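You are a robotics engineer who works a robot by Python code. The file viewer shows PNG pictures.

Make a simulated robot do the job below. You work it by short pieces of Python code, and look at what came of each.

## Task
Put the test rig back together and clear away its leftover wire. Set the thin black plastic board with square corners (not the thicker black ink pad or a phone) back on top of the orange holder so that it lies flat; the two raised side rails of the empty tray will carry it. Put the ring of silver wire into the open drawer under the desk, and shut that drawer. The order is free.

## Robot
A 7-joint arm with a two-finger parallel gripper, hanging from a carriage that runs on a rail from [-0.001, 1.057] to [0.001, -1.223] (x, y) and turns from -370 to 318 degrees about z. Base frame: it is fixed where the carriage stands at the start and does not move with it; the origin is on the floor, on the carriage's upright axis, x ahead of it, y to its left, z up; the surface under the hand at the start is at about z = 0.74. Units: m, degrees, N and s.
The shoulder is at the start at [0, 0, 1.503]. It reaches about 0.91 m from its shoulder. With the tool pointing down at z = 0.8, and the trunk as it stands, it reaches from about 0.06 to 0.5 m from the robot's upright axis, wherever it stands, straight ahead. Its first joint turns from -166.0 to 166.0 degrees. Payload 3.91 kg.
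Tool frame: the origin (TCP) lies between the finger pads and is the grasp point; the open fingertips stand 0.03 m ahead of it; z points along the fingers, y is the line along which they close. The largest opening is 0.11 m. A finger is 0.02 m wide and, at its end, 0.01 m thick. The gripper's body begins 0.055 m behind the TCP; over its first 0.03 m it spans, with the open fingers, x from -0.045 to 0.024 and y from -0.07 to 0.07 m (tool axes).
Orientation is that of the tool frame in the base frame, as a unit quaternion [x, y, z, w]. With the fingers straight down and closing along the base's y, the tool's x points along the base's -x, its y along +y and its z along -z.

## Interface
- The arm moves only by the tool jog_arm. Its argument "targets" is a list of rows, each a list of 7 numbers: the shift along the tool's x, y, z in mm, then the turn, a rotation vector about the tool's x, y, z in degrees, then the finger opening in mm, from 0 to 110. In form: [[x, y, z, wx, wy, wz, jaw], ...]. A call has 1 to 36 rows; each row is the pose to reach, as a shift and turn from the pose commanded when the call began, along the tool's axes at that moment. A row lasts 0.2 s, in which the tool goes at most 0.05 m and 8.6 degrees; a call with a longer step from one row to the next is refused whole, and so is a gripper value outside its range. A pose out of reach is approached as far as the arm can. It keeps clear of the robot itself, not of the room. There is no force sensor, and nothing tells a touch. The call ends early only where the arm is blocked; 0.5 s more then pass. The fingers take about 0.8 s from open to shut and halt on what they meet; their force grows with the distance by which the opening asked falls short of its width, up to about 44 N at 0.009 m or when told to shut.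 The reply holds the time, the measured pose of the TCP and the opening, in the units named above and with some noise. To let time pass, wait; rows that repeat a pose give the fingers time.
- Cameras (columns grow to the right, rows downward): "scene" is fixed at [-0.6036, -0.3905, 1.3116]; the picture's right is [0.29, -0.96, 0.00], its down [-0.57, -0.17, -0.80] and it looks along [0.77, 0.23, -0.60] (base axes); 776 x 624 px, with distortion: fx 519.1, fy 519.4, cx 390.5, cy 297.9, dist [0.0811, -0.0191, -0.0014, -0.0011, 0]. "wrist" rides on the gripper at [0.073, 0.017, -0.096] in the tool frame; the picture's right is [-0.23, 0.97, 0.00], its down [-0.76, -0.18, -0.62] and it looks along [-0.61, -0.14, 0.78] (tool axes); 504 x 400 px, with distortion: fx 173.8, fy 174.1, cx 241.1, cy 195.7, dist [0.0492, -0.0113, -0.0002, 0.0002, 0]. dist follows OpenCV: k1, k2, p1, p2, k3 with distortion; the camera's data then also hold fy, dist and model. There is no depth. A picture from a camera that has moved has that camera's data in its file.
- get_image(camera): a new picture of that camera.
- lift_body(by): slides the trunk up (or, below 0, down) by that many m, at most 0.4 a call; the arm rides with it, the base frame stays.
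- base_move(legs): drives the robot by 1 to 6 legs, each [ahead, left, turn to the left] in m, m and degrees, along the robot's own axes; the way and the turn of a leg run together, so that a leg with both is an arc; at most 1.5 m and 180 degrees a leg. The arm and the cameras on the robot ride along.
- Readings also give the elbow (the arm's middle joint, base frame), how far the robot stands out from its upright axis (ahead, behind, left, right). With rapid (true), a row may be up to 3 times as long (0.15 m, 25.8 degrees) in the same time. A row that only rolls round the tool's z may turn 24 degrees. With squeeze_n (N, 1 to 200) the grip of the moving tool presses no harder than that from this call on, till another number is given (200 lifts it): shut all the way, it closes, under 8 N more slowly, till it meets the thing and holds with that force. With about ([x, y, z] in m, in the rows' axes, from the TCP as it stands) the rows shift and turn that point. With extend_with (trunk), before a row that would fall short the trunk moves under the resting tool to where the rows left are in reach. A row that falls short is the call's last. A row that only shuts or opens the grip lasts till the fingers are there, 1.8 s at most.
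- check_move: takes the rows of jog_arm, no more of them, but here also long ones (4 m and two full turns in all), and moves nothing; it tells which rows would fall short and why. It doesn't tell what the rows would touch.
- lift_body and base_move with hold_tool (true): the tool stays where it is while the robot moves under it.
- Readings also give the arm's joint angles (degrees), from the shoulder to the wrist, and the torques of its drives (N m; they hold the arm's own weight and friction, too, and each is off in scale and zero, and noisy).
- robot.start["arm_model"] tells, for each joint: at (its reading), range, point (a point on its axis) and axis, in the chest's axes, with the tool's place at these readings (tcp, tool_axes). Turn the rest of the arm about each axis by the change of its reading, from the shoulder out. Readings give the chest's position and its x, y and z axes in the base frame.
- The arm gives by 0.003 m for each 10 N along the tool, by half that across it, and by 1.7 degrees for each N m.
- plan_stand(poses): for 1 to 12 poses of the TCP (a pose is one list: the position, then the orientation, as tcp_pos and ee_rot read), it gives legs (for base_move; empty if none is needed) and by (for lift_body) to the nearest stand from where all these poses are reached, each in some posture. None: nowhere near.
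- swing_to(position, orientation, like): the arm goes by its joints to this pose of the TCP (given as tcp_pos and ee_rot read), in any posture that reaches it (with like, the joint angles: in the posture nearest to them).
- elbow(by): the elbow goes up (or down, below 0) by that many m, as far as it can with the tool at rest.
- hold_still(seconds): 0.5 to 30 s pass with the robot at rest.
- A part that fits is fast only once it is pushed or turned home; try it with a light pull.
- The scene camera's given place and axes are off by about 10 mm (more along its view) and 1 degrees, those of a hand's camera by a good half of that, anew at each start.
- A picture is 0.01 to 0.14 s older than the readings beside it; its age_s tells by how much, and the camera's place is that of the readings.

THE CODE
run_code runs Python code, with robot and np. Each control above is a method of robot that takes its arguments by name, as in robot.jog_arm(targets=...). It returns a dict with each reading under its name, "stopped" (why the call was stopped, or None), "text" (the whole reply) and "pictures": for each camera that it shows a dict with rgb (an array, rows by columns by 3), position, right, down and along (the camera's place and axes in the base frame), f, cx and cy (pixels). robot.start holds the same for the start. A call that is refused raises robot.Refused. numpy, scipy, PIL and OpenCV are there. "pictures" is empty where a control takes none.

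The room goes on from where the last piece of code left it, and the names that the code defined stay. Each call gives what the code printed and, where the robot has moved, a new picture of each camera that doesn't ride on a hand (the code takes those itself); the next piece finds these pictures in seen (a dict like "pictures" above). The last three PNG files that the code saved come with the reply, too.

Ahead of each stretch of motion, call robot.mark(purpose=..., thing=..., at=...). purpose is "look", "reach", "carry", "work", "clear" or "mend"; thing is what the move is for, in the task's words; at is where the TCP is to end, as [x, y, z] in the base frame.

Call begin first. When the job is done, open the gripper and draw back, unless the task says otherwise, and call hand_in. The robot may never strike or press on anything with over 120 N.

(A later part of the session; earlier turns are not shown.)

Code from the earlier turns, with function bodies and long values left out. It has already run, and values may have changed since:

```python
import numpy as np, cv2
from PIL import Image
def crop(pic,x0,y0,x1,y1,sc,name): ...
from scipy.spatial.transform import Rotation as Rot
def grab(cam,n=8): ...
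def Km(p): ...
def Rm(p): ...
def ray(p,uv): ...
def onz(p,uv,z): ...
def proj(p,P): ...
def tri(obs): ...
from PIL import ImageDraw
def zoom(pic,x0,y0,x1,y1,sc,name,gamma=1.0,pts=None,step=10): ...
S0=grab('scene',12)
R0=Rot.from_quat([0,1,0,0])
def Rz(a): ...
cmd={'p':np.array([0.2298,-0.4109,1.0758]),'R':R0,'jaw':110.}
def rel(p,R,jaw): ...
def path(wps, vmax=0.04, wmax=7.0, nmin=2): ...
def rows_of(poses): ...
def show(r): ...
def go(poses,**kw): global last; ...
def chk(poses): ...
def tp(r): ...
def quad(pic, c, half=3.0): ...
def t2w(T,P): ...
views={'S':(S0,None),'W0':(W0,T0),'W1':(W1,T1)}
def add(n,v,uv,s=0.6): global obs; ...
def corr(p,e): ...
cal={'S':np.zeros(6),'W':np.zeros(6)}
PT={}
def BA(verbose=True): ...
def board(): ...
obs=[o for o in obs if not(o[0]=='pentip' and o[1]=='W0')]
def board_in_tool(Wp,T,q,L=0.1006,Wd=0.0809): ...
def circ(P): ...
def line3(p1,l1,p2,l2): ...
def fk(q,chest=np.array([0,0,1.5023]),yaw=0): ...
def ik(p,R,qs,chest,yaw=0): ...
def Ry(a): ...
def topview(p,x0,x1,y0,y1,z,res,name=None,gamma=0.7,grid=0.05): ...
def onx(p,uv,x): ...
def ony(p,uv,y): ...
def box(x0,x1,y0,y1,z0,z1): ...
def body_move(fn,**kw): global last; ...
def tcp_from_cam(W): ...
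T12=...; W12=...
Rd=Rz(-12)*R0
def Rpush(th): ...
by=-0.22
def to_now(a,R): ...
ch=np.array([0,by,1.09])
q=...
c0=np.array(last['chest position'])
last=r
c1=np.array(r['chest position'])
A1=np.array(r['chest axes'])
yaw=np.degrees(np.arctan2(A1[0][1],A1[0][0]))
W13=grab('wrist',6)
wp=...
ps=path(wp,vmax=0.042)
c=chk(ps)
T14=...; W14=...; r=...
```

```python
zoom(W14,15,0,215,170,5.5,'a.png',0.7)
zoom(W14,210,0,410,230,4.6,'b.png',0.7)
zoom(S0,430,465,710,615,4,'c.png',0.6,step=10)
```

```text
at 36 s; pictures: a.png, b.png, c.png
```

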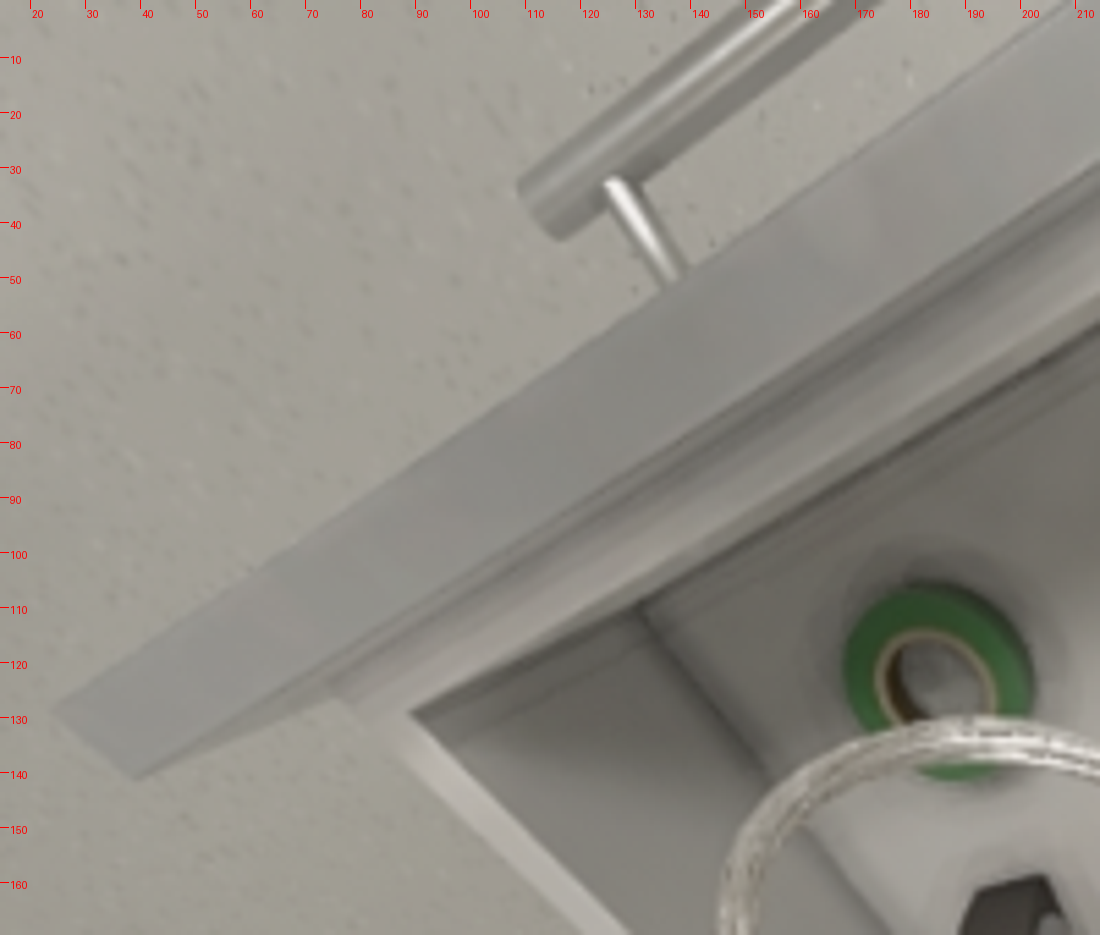

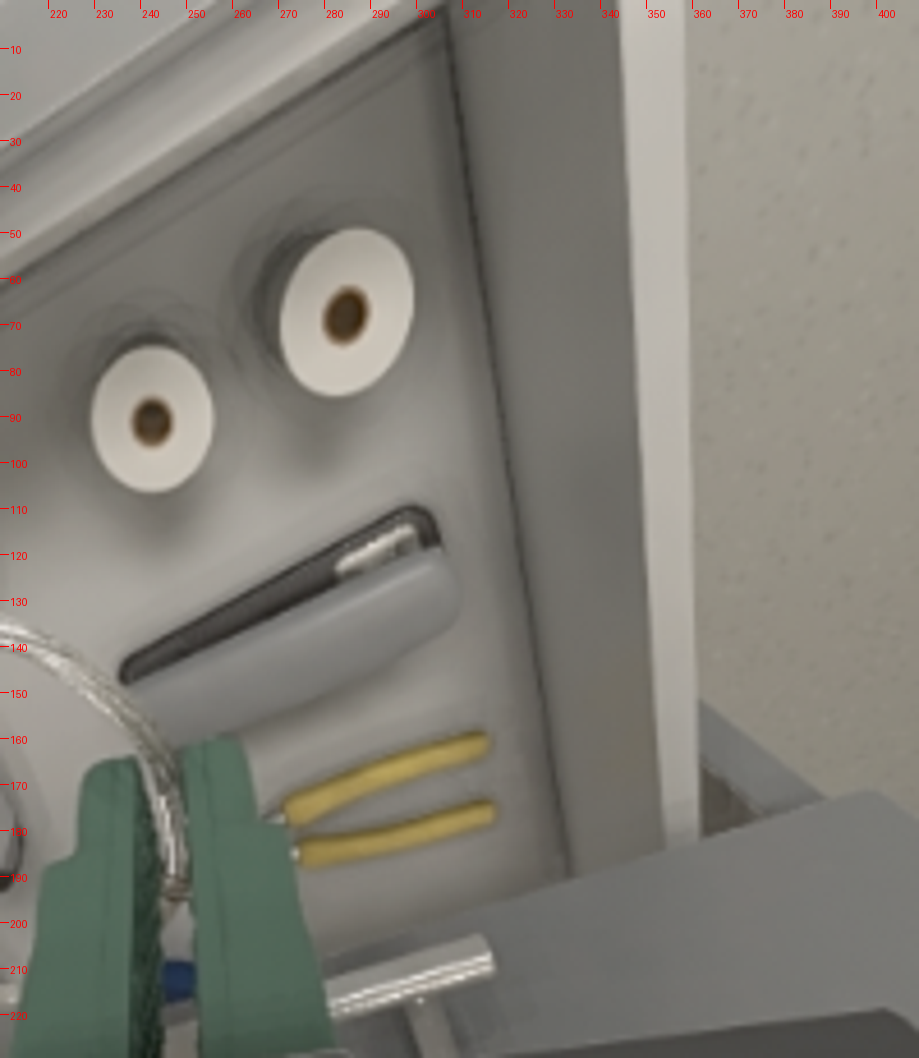

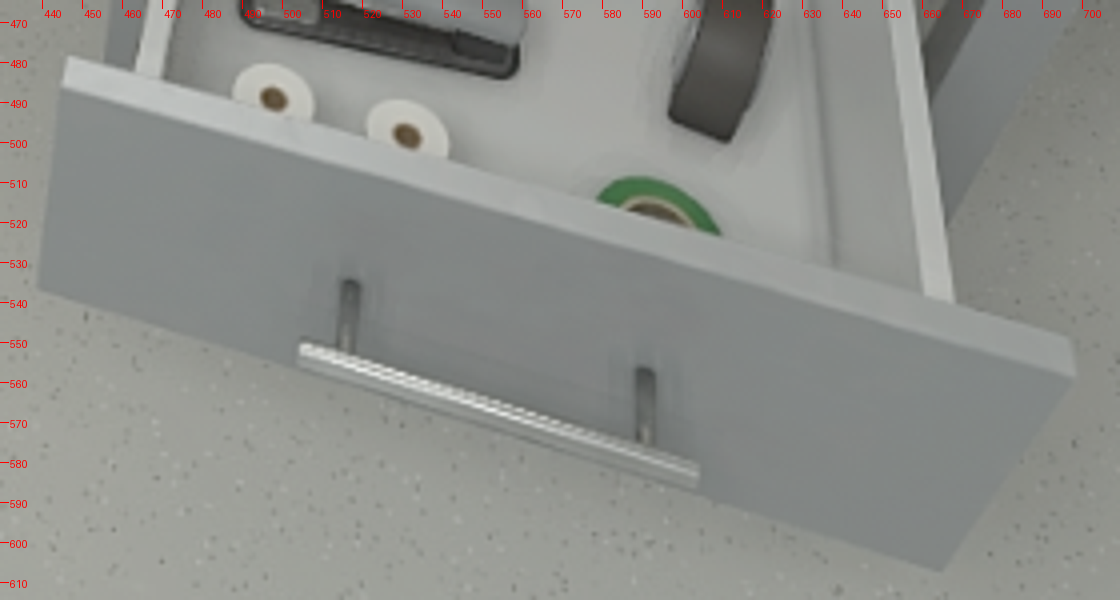

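```python
views['W14']=(W14,T14)
obs=[o for o in obs if o[0]!='sideR']
add('roll1','W14',(284.8,68));add('roll2','W14',(242.5,91.3))
add('pTRo','S',(698.5,558.5));add('pTRo','W14',(23.8,128.3))
add('pTRi','S',(697.8,549));add('pTRi','W14',(39.3,141.5));add('pTRi','W0',(107.5,5.5),1)
add('lhR','S',(604.3,583.3),1);add('lhR','W14',(112.3,38),1)
add('hL','W14',(316.3,207.3),1)
add('floorc','W14',(130.7,109.8));add('floorc','W0',(146.3,15.5))
add('uBL','W14',(399,171),1);add('uBL','S',(468.5,388),1)
add('uTL','W14',(493,239),1);add('uTL','S',(474,349),1)
add('boxc','W14',(88.8,129));add('boxc','W0',(129.5,9.3),1)
add('green','W14',(184.7,124.5),1);add('green','W0',(176,32.5),1);add('green','S',(594.5,520),1.5)
add('pl1','W14',(315.7,160.5),1);add('pl1','S',(494.3,427),1);add('pl2','W14',(317,175.7),1);add('pl2','S',(498,414),1)
C=BA()
w=C['W14']; Sc=C['S']
# ring in the tool frame
ru=np.array([[148.5,172],[153,152],[167,139],[190,133.5],[210,137.5],[228,148],[243,166],[247.5,190],[210,216.5],[190,215],[170,206],[156,192]])
wt=dict(corr(W12,cal['W'])); Pw=onz(wt,ru,T12[0][2]-0.0273); Pt=T12[1].inv().apply(Pw-T12[0]); print('ring in tool',circ(Pt))
```

```text
cost 24.458508965626258 282
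S [-2.039  -7.581   3.0496] [-1.0959  0.174  -0.2633]
W [-5.0746 -0.4275  0.5541] [-0.1035  0.1138 -0.5515]
b1 [ 0.2718 -0.09    0.7395] [0.6 0.5 0.9]
b2 [ 0.3296 -0.0341  0.7397] [0.8 0.6 0.9]
b3 [0.26   0.0379 0.7398] [0.6 0.7 0.9]
b4 [ 0.2021 -0.0179  0.7397] [0.5 0.5 0.9]
baseFR [ 0.5897 -0.0167  0.7415] [3.7 1.9 2.7]
boxc [-0.007  -0.6977  0.423 ] [1.4 5.7 6.6]
cupbase [ 0.6376 -0.2167  0.7435] [5.4 1.6 3.3]
floorc [-0.0056 -0.6945  0.3132] [1.7 4.4 7.8]
green [ 0.0541 -0.6106  0.3343] [2.  2.4 5.7]
hL [ 0.1721 -0.4483  0.5159] [3.5 1.3 3.7]
hR [ 0.1731 -0.6173  0.5156] [3.9 2.9 5.9]
hole [0.4266 0.015  0.8206] [2.7 2.4 2.6]
hole2 [0.4274 0.048  0.8193] [2.8 3.  2.8]
inFL [0.4692 0.0647 0.8327] [1.2 0.9 0.9]
inFR [ 0.4665 -0.0028  0.8328] [1.1 0.8 0.8]
inNL [0.3338 0.066  0.8328] [0.6 0.6 0.9]
inNR [ 0.3333 -0.0015  0.8327] [0.6 0.6 0.8]
lhR [-0.0765 -0.6195  0.3627] [1.4 1.6 2.9]
pTRi [-0.0194 -0.7441  0.4498] [1.3 1.6 1.9]
pTRo [-0.0367 -0.7422  0.451 ] [1.3 1.6 1.8]
pentip [ 0.5431 -0.1535  0.7408] [4.4 1.2 3. ]
pl1 [ 0.2437 -0.3946  0.3098] [ 9.5  2.4 12.8]
pl2 [ 0.2871 -0.3981  0.3088] [12.7  2.5 15.2]
postL [ 0.2099 -0.4688  0.5154] [4.3 2.6 6.4]
postR [ 0.2094 -0.5968  0.5147] [4.4 2.9 6.4]
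roll1 [ 0.0438 -0.4228  0.3647] [1.2 1.  2.8]
roll2 [ 0.0444 -0.4883  0.3644] [1.3 1.  3. ]
screwF [ 0.5808 -0.0079  0.7434] [2.9 1.7 1.9]
screwN [ 0.5326 -0.0083  0.7435] [2.6 1.6 1.9]
topFL [0.5406 0.0634 0.8292] [3.3 2.7 2.1]
topFR [0.5419 0.002  0.8275] [3.6 2.5 2.3]
uBL [ 0.2108 -0.3251  0.457 ] [4.3 2.6 4.4]
uTL [ 0.2112 -0.3253  0.5726] [3.2 2.1 2. ]
[('pTRi', 'W0', [-1.2, 0.2]), ('tool', 'S', [1.1, -0.7]), ('tool', 'S', [1.1, 0.3])]
ring in tool (array([-0.0005, -0.0407]), np.float64(0.041113888907361756))
at 36 s; pictures: none, as the robot has not moved
```

```python
r=body_move(robot.lift_body,by=-0.155)
W15=grab('wrist',8); S15=grab('scene',6); T15=tp(r); w=corr(W15,cal['W'])
zoom(W15,0,0,504,300,2.2,'a.png',0.7,step=20,pts=proj(w,[PT[k] for k in ['roll1','roll2','green','floorc','boxc','pl1','pl2','pTRi']]))
topview(w,-0.02,0.20,-0.68,-0.42,0.313,0.00025,'b.png',grid=0.02)
```

```text
stopped None
  time_s 38.7
  tcp_pos [0.0741, -0.4991, 0.4236]
  ee_rot [0.103, 0.995, 0.002, 0.0]
  grip_width 0.0064
  joint angles [117.7, 44.9, -133.5, 90.8, 35.9, -61.6, -11.9]
  joint torques [-0.81, 9.21, 5.23, 3.98, 0.06, -0.03, -0.14]
  elbow [-0.1816, -0.3656, 0.8201]
  chest position [0.0001, -0.218, 1.0896]
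  robot x, y, heading [-0.0011, -0.215, -30.3]
  axes [[0.8642, -0.5032, 0.0001], [0.5032, 0.8642, 0.0], [-0.0001, 0.0, 1.0]] cmd [ 0.0744 -0.4997  0.4257] meas-cmd [-0.3  0.6 -2.1]
at 39 s; pictures: scene, a.png, b.png
```

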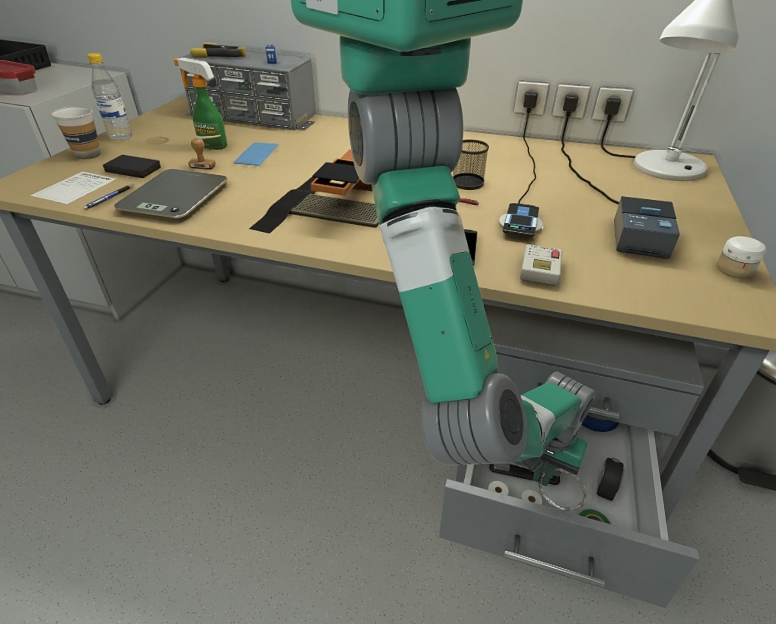

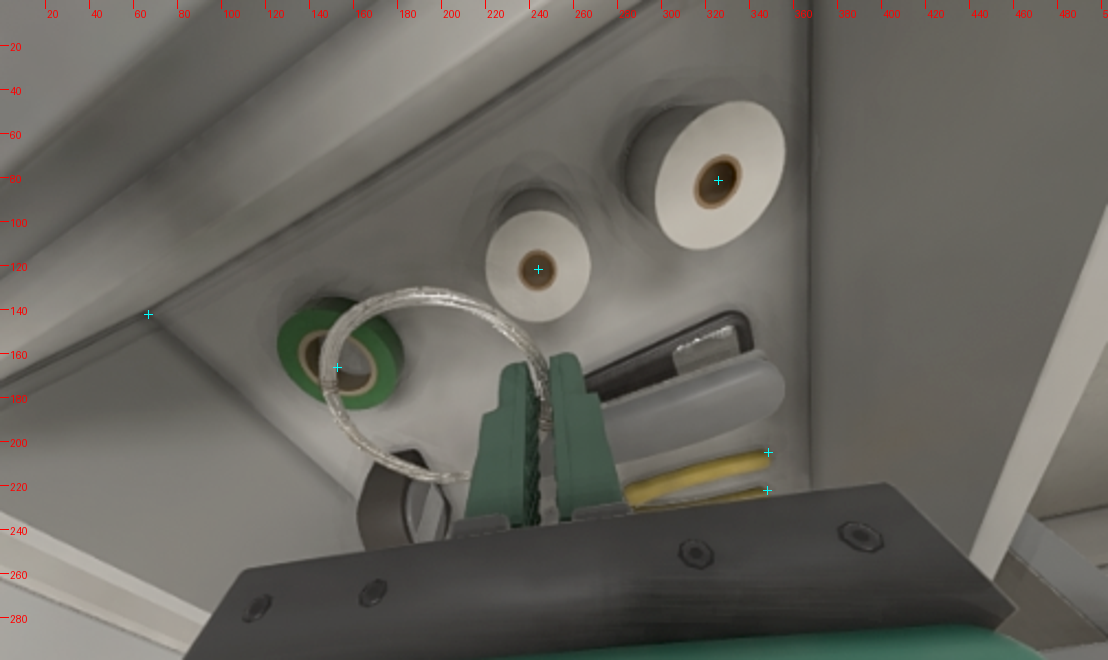

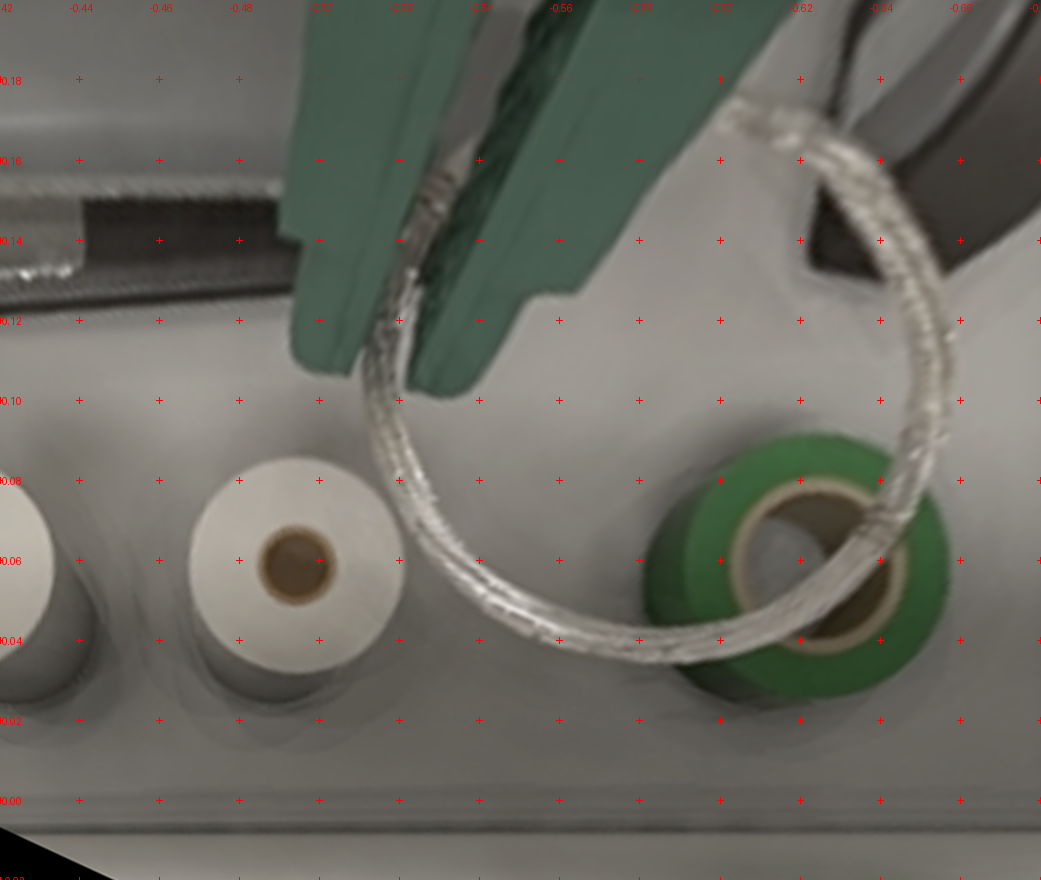

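```python
from scipy.ndimage import map_coordinates, gaussian_filter
def darkline(p,x,yr,z):
    g=gaussian_filter(p['rgb'].astype(float).mean(2),0.7); ys=np.linspace(*yr,121); acc=0
    for xx in x:
        uv=proj(p,np.c_[np.full(121,xx),ys,np.full(121,z)]); acc=acc+map_coordinates(g,[uv[:,1],uv[:,0]],order=3)
    acc=acc-np.polyval(np.polyfit(ys,acc,1),ys)
    return ys[np.argmin(acc)]
w14=corr(W14,cal['W']); w15=corr(W15,cal['W'])
for z in (0.305,0.31,0.315,0.32):
    print(z,'left',[round(darkline(p,np.linspace(.05,.18,20),(-.38,-.36),z),4) for p in (w14,w15,C['W0'])],'right',[round(darkline(p,np.linspace(.01,.05,20),(-.71,-.68),z),4) for p in (w14,w15,C['W0'])],round(darkline(Sc,np.linspace(.1,.25,20),(-.705,-.685),z),4))
zoom(W15,110,70,290,230,6,'a.png',0.7)
topview(w14,0.0,0.20,-0.68,-0.44,0.32,0.00025,'b.png',grid=0.02)
topview(C['W0'],0.0,0.20,-0.68,-0.44,0.355,0.00025,'c.png',grid=0.02)
```

```text
0.305 left [np.float64(-0.3665), np.float64(-0.3658), np.float64(-0.368)] right [np.float64(-0.7012), np.float64(-0.7032), np.float64(-0.6975)] -0.7003
0.31 left [np.float64(-0.3678), np.float64(-0.3683), np.float64(-0.3682)] right [np.float64(-0.6985), np.float64(-0.698), np.float64(-0.696)] -0.6988
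0.315 left [np.float64(-0.3692), np.float64(-0.3707), np.float64(-0.3683)] right [np.float64(-0.6958), np.float64(-0.6932), np.float64(-0.6945)] -0.6973
0.32 left [np.float64(-0.3705), np.float64(-0.373), np.float64(-0.3685)] right [np.float64(-0.6928), np.float64(-0.6885), np.float64(-0.693)] -0.6958
at 39 s; pictures: a.png, b.png, c.png
```

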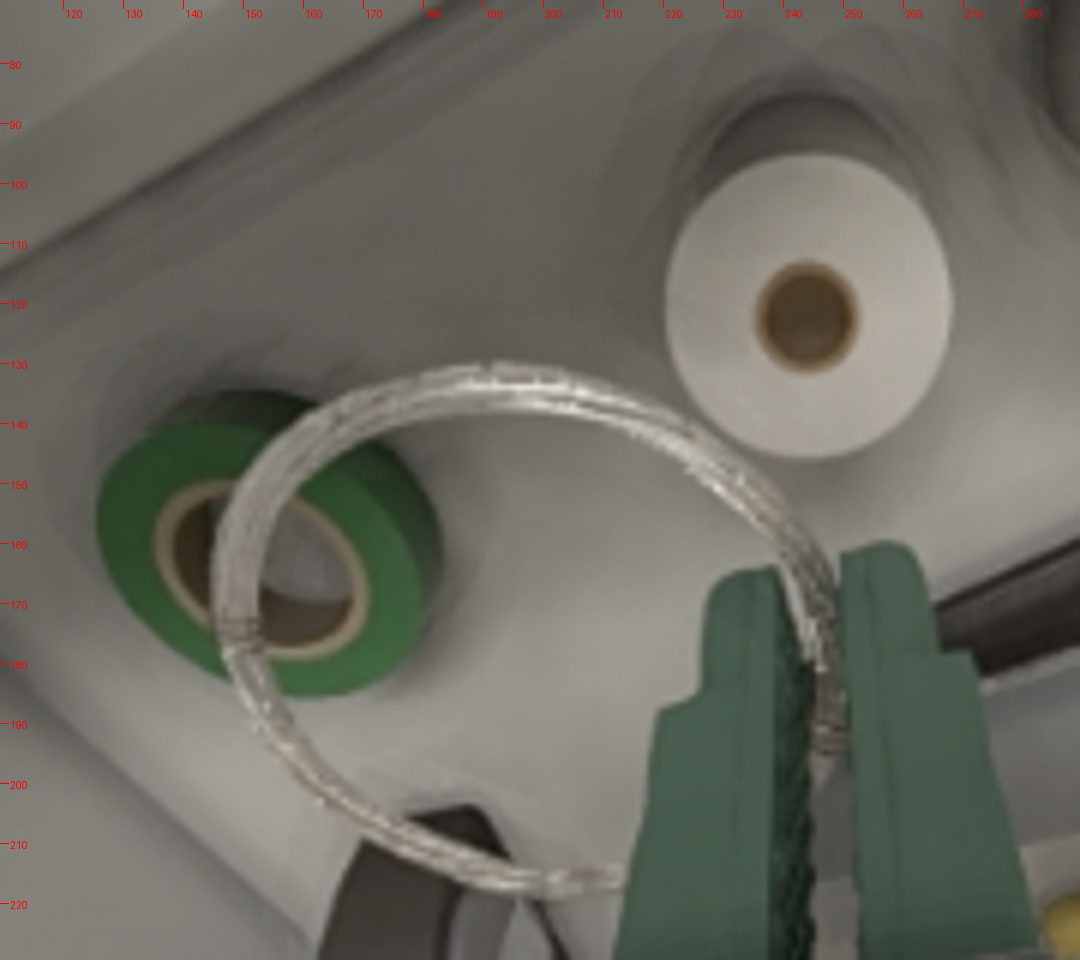

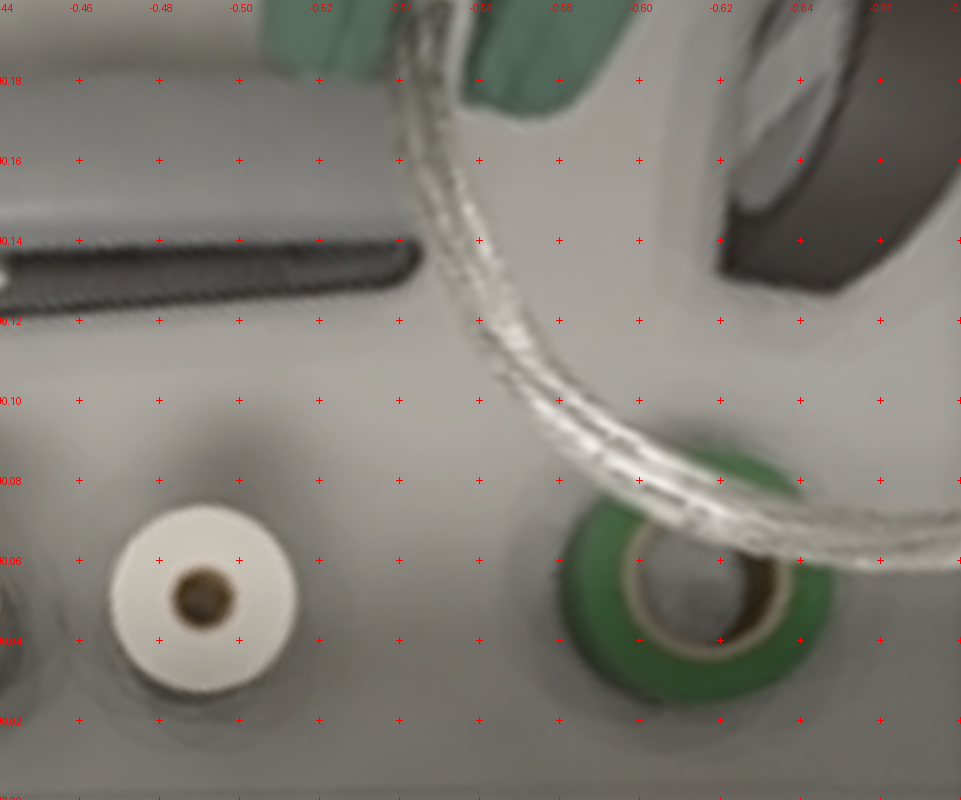

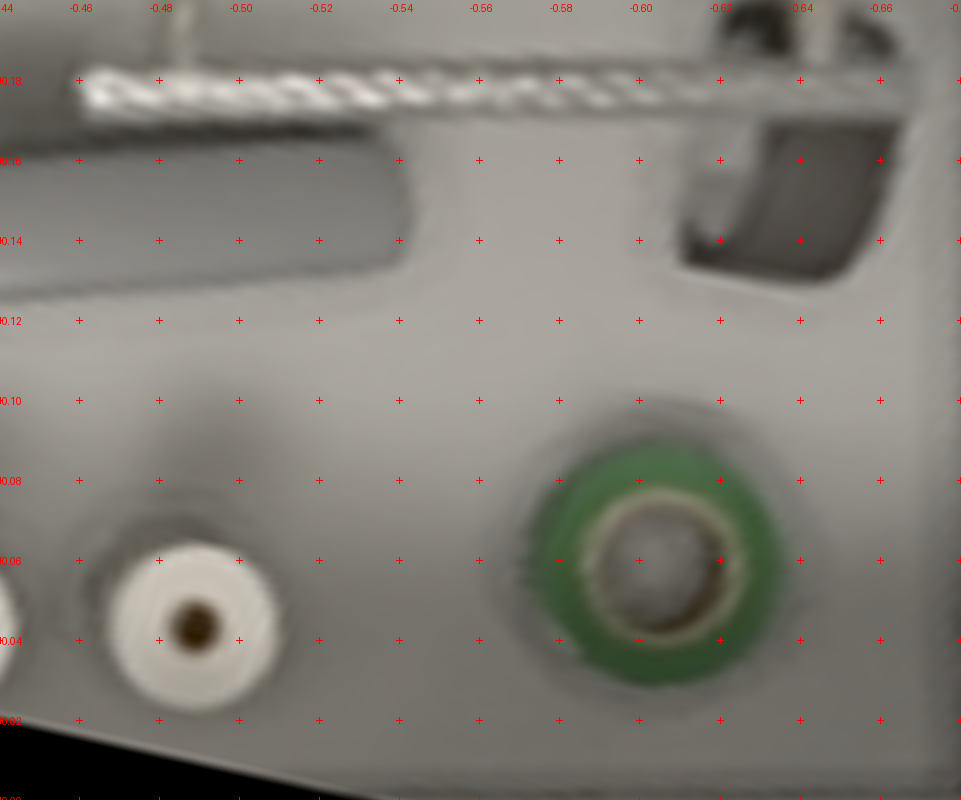

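```python
p0=cmd['p'].copy(); tgt=np.array([0.0915,-0.5031,0.404])
r=go([(p0+(tgt-p0)*np.array([a,a,b]),Rd,0) for a,b in ((0.35,0.25),(0.8,0.65),(1,1))])
W16=grab('wrist',10); T16=tp(r); w16=corr(W16,cal['W'])
pt,Rt=tcp_from_cam(W16); print('tcp',pt,pt-cmd['p'])
Pw=onz(w16,ru,pt[2]-0.0273); cc,rr=circ(Pw); print('ring',cc,rr)
th=np.linspace(0,2*np.pi,48,endpoint=False)
def circle(c,r,z): return np.c_[c[0]+r*np.cos(th),c[1]+r*np.sin(th),np.full(len(th),z)]
def dots(pic,box,sc,name,groups,gamma=0.7):
    zoom(pic,*box,sc,name,gamma,step=20); im=Image.open(name); d=ImageDraw.Draw(im)
    for col,uv in groups:
        for u,v in uv:
            X=(u-box[0]+.5)*sc;Y=(v-box[1]+.5)*sc; d.ellipse([X-1.5,Y-1.5,X+1.5,Y+1.5],fill=col)
    im.save(name)
dots(W16,(90,50,330,240),4.6,'a.png',[((255,0,0),proj(w16,circle(cc,0.044,0.365))),((0,255,255),proj(w16,circle(cc,0.044,0.328))),((255,255,0),proj(w16,circle(cc,0.044,0.313)))])
```

```text
stopped None
  time_s 39.6
  tcp_pos [0.0899, -0.5028, 0.4022]
  ee_rot [0.103, 0.995, 0.003, 0.0]
  grip_width 0.0064
  joint angles [113.9, 41.4, -131.2, 84.8, 35.5, -59.9, -12.6]
  joint torques [-0.64, 9.28, 5.14, 4.65, -0.06, -0.04, -0.07]
  elbow [-0.1576, -0.369, 0.8066]
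  chest position [0.0001, -0.2179, 1.0896]
  robot x, y, heading [-0.0011, -0.215, -30.3]
  cmd [ 0.0915 -0.5031  0.404 ] meas-cmd mm [-1.6  0.3 -1.8] rot [ 0.3418 -0.0359  0.1799]
tcp [ 0.0895 -0.5031  0.402 ] [-0.002 -0.    -0.002]
ring [ 0.0805 -0.5426] 0.04073838293907551
at 40 s; pictures: scene, a.png
```

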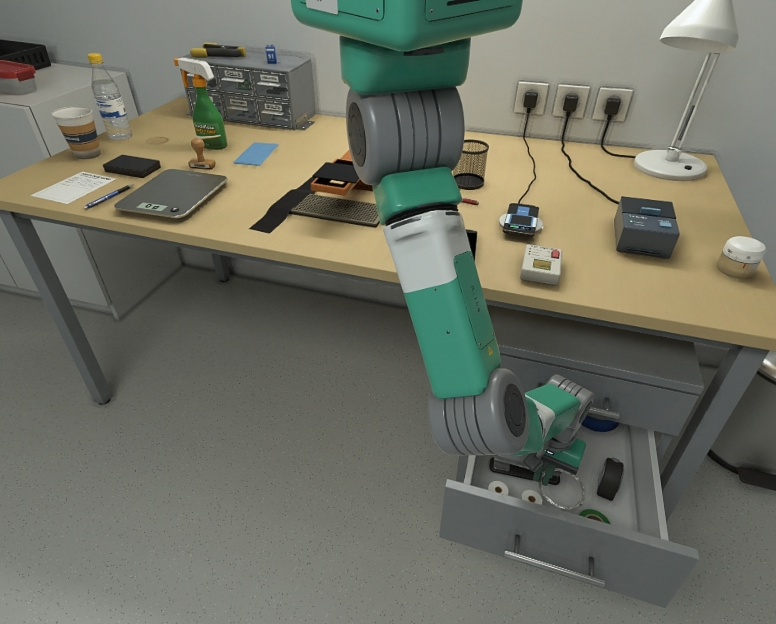

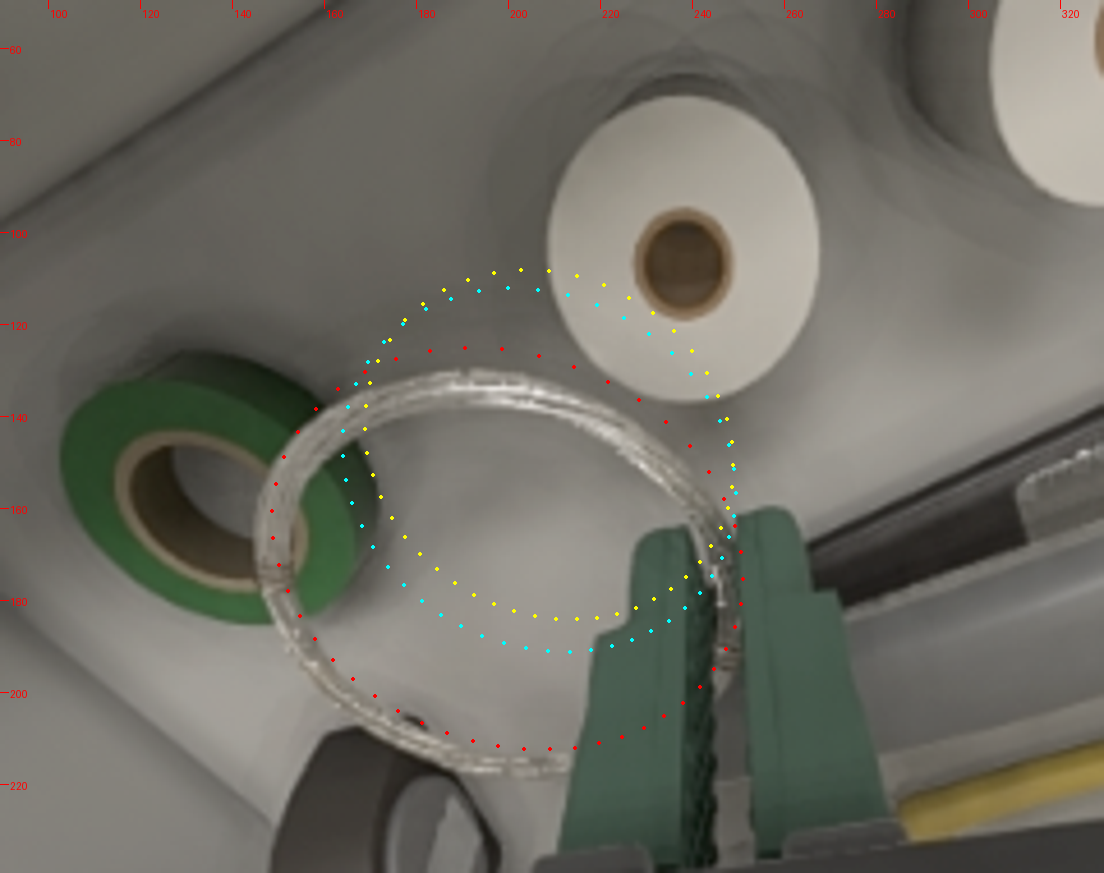

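```python
p0=cmd['p'].copy(); tx=np.array([p0[0]+0.0025,p0[1]+0.0002]); 
r=go([(np.r_[tx,z],Rd,0) for z in (0.398,0.385,0.370,0.357,0.348,0.3425)])
W17=grab('wrist',8); T17=tp(r); w17=corr(W17,cal['W'])
pt,Rt=tcp_from_cam(W17); print('tcp',pt,pt-cmd['p'])
dots(W17,(80,20,340,250),4.2,'a.png',[((255,0,0),ru)])
```

```text
stopped None
  time_s 41.1
  tcp_pos [0.0944, -0.5018, 0.3412]
  ee_rot [0.103, 0.995, 0.002, 0.0]
  grip_width 0.0065
  joint angles [107.5, 35.0, -127.6, 68.7, 35.8, -51.5, -16.8]
  joint torques [-0.59, 8.39, 3.25, 2.97, 0.0, 0.09, -0.07]
  elbow [-0.1149, -0.3644, 0.7847]
  chest position [-0.0001, -0.218, 1.0897]
  robot x, y, heading [-0.0011, -0.215, -30.3]
  cmd [ 0.094  -0.5029  0.3425] meas-cmd mm [ 0.4  1.1 -1.3] rot [ 0.2279 -0.0239  0.1799]
tcp [ 0.0929 -0.5025  0.3403] [-0.0011  0.0004 -0.0022]
at 41 s; pictures: scene, a.png
```

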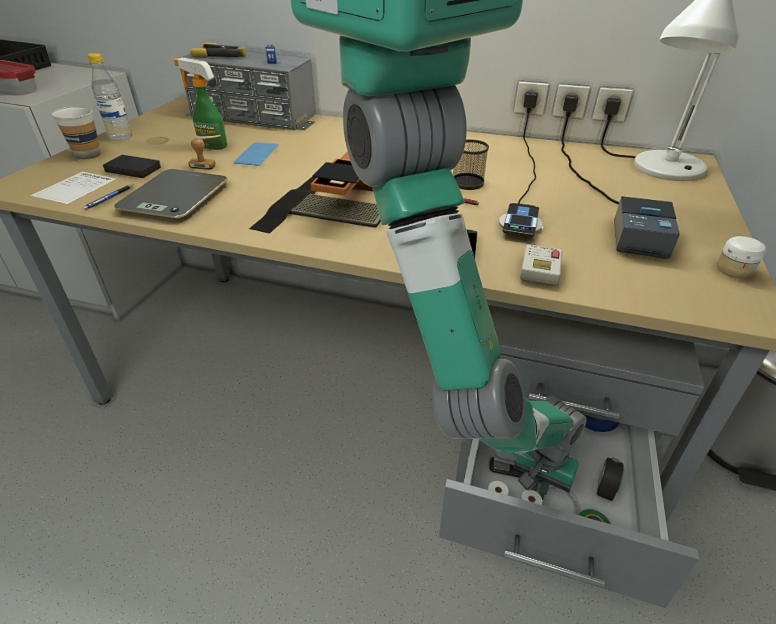

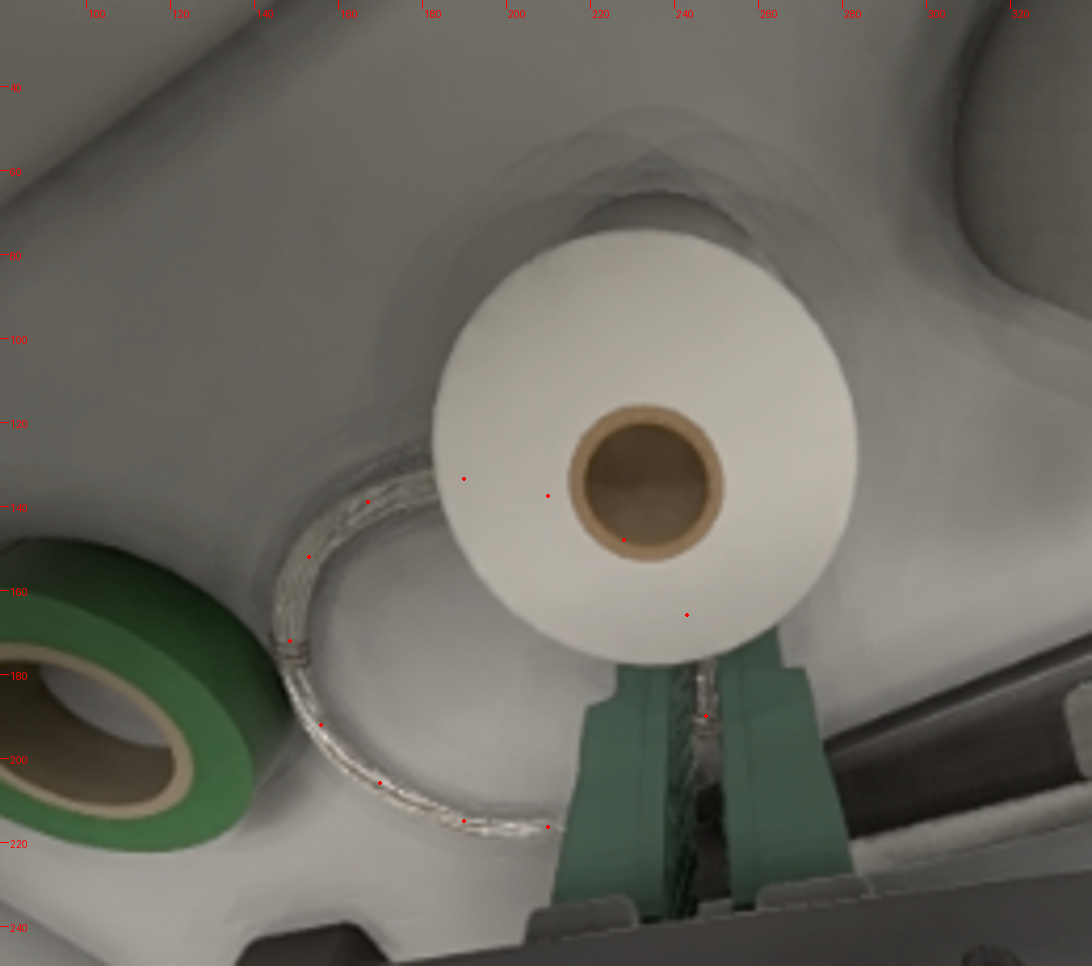

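```python
p=cmd['p'].copy()
robot.mark(purpose='clear',thing='ring of silver wire',at=[0.082,-0.503,0.45])
ps=[(p,Rd,22)]+path([((p[0]-0.001,p[1],0.40),Rd,22),((0.082,-0.503,0.45),Rd,22)],vmax=0.03)
ps=[(a,b,22) for a,b,c in ps]
r=go(ps)
W18=grab('wrist',8); T18=tp(r); w18=corr(W18,cal['W'])
zoom(W18,60,20,400,260,3.2,'a.png',0.7,step=20,pts=proj(w18,[PT[k] for k in ['roll1','roll2','green']]))
def tip2tcp(t,R): return np.array(t)-R.apply([0,0,0.03])
Rq=Rpush(55)
wp=[(tip2tcp((0.055,-0.507,0.482),Rpush(8)*Rz(-8)*R0.inv()*R0) if False else tip2tcp((0.055,-0.507,0.482),Ry(-8)*Rz(-9)*R0),Ry(-8)*Rz(-9)*R0,15),
    (tip2tcp((-0.045,-0.522,0.488),Ry(-32)*Rz(-3)*R0),Ry(-32)*Rz(-3)*R0,5),
    (tip2tcp((-0.074,-0.531,0.44),Rpush(48)),Rpush(48),0),
    (tip2tcp((-0.058,-0.533,0.398),Rq),Rq,0)]
ps=path(wp,vmax=0.035,wmax=7)
q=np.array(last['joint angles']); ch=np.array(last['chest position'])
full=ps+[(tip2tcp((x,-0.533,0.398),Rq),Rq,0) for x in (0,0.07,0.14,0.21)]
for a,R,j in full:
    q,e=ik(a,R,q,ch,yaw); print((a+R.apply([0,0,.03])).round(3),round(j),q.round(0),round(e,1),fk(q,ch,yaw)[2][3].round(2))
chk(full)
```

```text
stopped None
  time_s 43.2
  tcp_pos [0.0816, -0.5022, 0.4491]
  ee_rot [0.103, 0.995, 0.002, 0.0]
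  grip_width 0.0215
  joint angles [117.7, 46.5, -132.3, 95.6, 36.4, -65.3, -10.4]
  joint torques [-1.05, 9.31, 5.55, 4.46, 0.14, -0.07, -0.13]
  elbow [-0.1875, -0.37, 0.8271]
  chest position [0.0002, -0.2183, 1.0891]
  robot x, y, heading [-0.0011, -0.215, -30.3]
  cmd [ 0.082 -0.503  0.45 ] meas-cmd mm [-0.4  0.8 -0.9] rot [ 0.2279 -0.0239  0.1799]
[ 0.08  -0.503  0.429] 21 [ 119.   48. -132.   98.   37.  -66.  -10.] 0.0 [-0.2  -0.37  0.83]
[ 0.074 -0.504  0.451] 19 [ 121.   50. -133.  102.   39.  -66.  -12.] 0.0 [-0.21 -0.37  0.84]
[ 0.06  -0.506  0.479] 16 [ 125.   55. -133.  107.   43.  -63.  -16.] 0.0 [-0.24 -0.36  0.86]
[ 0.035 -0.51   0.483] 12 [ 130.   59. -135.  107.   50.  -54.  -26.] 0.0 [-0.27 -0.34  0.88]
[ 0.005 -0.514  0.485] 10 [ 135.   63. -136.  104.   61.  -46.  -40.] 0.0 [-0.29 -0.32  0.9 ]
[-0.022 -0.518  0.486] 7 [ 140.   63. -135.  100.   76.  -42.  -59.] 0.0 [-0.3 -0.3  0.9]
[-0.044 -0.522  0.488] 5 [ 145.   61. -132.   94.   89.  -46.  -78.] 0.0 [-0.29 -0.27  0.89]
[-0.06  -0.526  0.479] 3 [ 148.   56. -128.   86.   98.  -52.  -95.] 0.0 [-0.28 -0.26  0.87]
[-0.072 -0.529  0.455] 0 [ 147.   50. -123.   73.  106.  -59. -111.] 0.0 [-0.26 -0.26  0.84]
[-0.071 -0.532  0.426] 0 [ 141.   43. -116.   56.  112.  -66. -124.] 0.0 [-0.22 -0.29  0.82]
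[-0.063 -0.533  0.406] 0 [ 134.   39. -110.   44.  116.  -69. -132.] 0.0 [-0.2  -0.31  0.8 ]
[-0.058 -0.533  0.398] 0 [ 130.   37. -107.   38.  118.  -71. -135.] 0.0 [-0.18 -0.32  0.8 ]
[ 0.    -0.533  0.398] 0 [ 134.   36. -113.   49.  115.  -64. -128.] 0.0 [-0.18 -0.3   0.79]
[ 0.07  -0.533  0.398] 0 [ 135.   33. -117.   57.  112.  -56. -121.] 0.0 [-0.17 -0.3   0.78]
[ 0.14  -0.533  0.398] 0 [ 131.   31. -119.   61.  109.  -49. -114.] 0.0 [-0.15 -0.3   0.77]
[ 0.21  -0.533  0.398] 0 [ 124.   27. -116.   62.  106.  -43. -109.] 0.0 [-0.12 -0.31  0.76]
every row is in reach
at 43 s; pictures: scene, a.png
```

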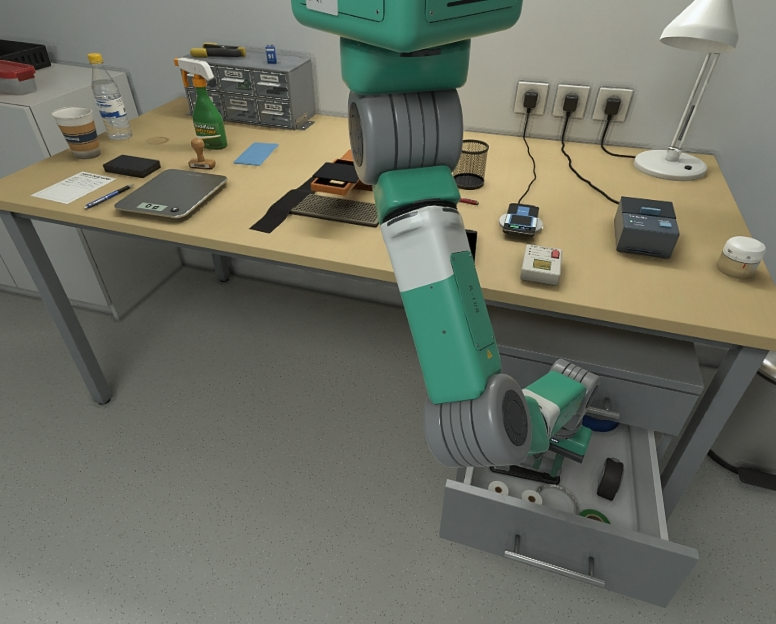

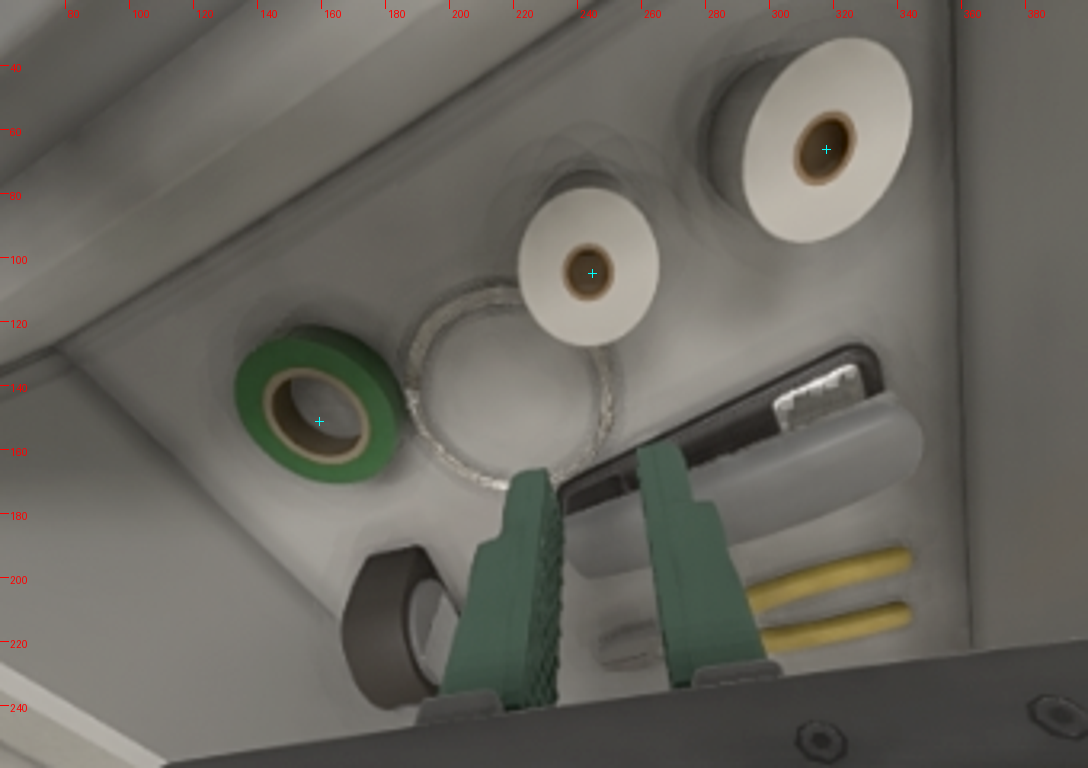

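```python
robot.mark(purpose='reach',thing='open drawer under the desk',at=list(ps[-1][0]))
r=go(ps)
W19=grab('wrist',6); S19=grab('scene',6); T19=tp(r); w19=corr(W19,cal['W'])
zoom(W19,0,0,504,400,2.0,'a.png',0.7,step=50,pts=proj(w19,[PT['lhR'],PT['pTRo'],[-0.0367,-0.533,0.406]]))
```

```text
stopped None
  time_s 46.0
  tcp_pos [-0.0829, -0.5315, 0.4134]
  ee_rot [0.0, 0.887, -0.002, 0.462]
  grip_width 0.0
  joint angles [128.7, 38.4, -110.2, 37.2, 122.2, -69.6, -136.5]
  joint torques [-0.2, 14.78, 3.61, 1.73, 0.6, -0.71, -0.07]
  elbow [-0.1822, -0.3269, 0.8035]
  chest position [0.0004, -0.2183, 1.0896]
  robot x, y, heading [-0.0011, -0.215, -30.3]
  cmd [-0.0826 -0.533   0.4152] meas-cmd mm [-0.3254  1.5    -1.8073] rot [-0.2033 -0.0261 -0.1058]
at 46 s; pictures: scene, a.png
```

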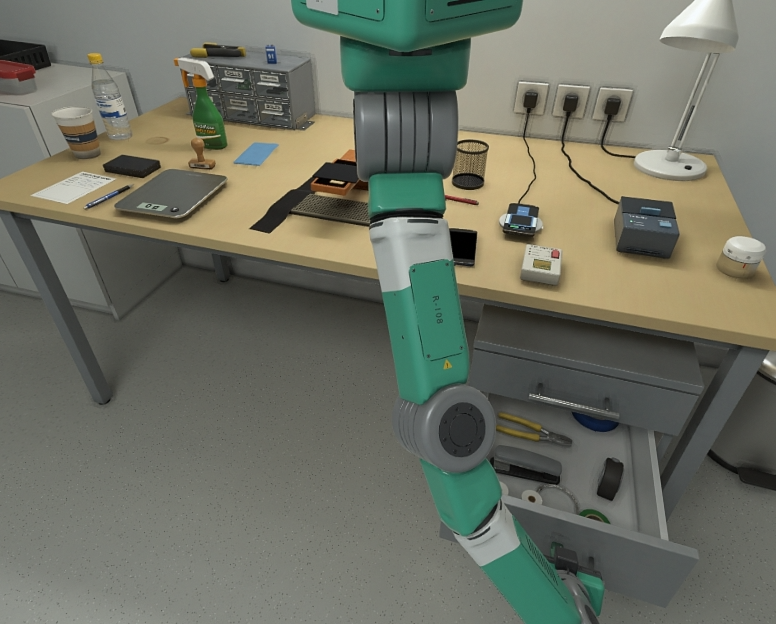

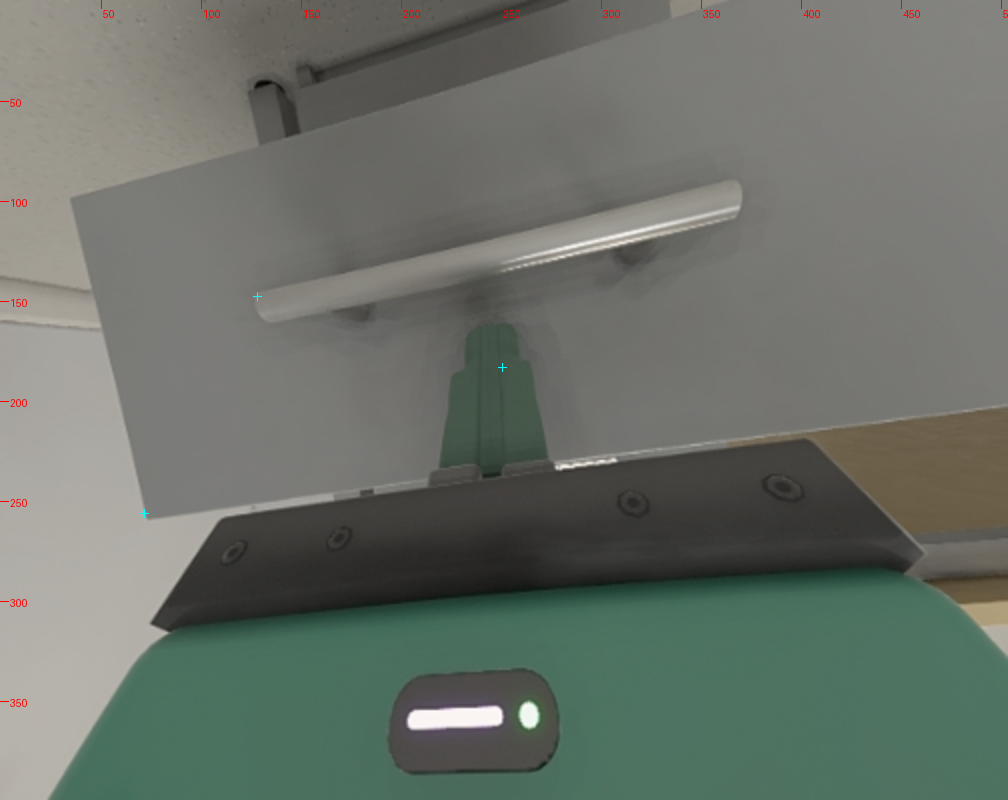

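```python
xs=[-0.051,-0.043,-0.034,-0.021,-0.003,0.019,0.043,0.067,0.091,0.115,0.138,0.158,0.174,0.186,0.195,0.201,0.205]
ps=[(tip2tcp((x,-0.533,0.399),Rq),Rq,0) for x in xs]
robot.mark(purpose='work',thing='open drawer under the desk',at=list(ps[-1][0]))
r=go(ps)
W20=grab('wrist',8); S20=grab('scene',8); T20=tp(r); w20=corr(W20,cal['W'])
print('tip',t2w(T20,[0,0,.03]))
zoom(W20,0,0,504,400,2.0,'a.png',0.6,step=50)
zoom(S20,440,300,740,520,3.6,'b.png',0.7,step=20)
```

```text
stopped None
  time_s 49.6
  tcp_pos [0.1799, -0.533, 0.4149]
  ee_rot [0.0, 0.887, 0.001, 0.461]
  grip_width 0.0
  joint angles [121.5, 29.6, -118.7, 61.4, 112.1, -41.2, -111.0]
  joint torques [-0.46, 8.22, 3.65, 4.46, 0.63, -0.46, -0.11]
  elbow [-0.1241, -0.3234, 0.7688]
  chest position [0.0002, -0.2184, 1.0894]
  robot x, y, heading [-0.0011, -0.215, -30.3]
  cmd [ 0.1804 -0.533   0.4162] meas-cmd mm [-0.5254  0.     -1.3073] rot [0.1017 0.0755 0.0529]
tip [ 0.2045 -0.5329  0.3977]
at 50 s; pictures: scene, a.png, b.png
```

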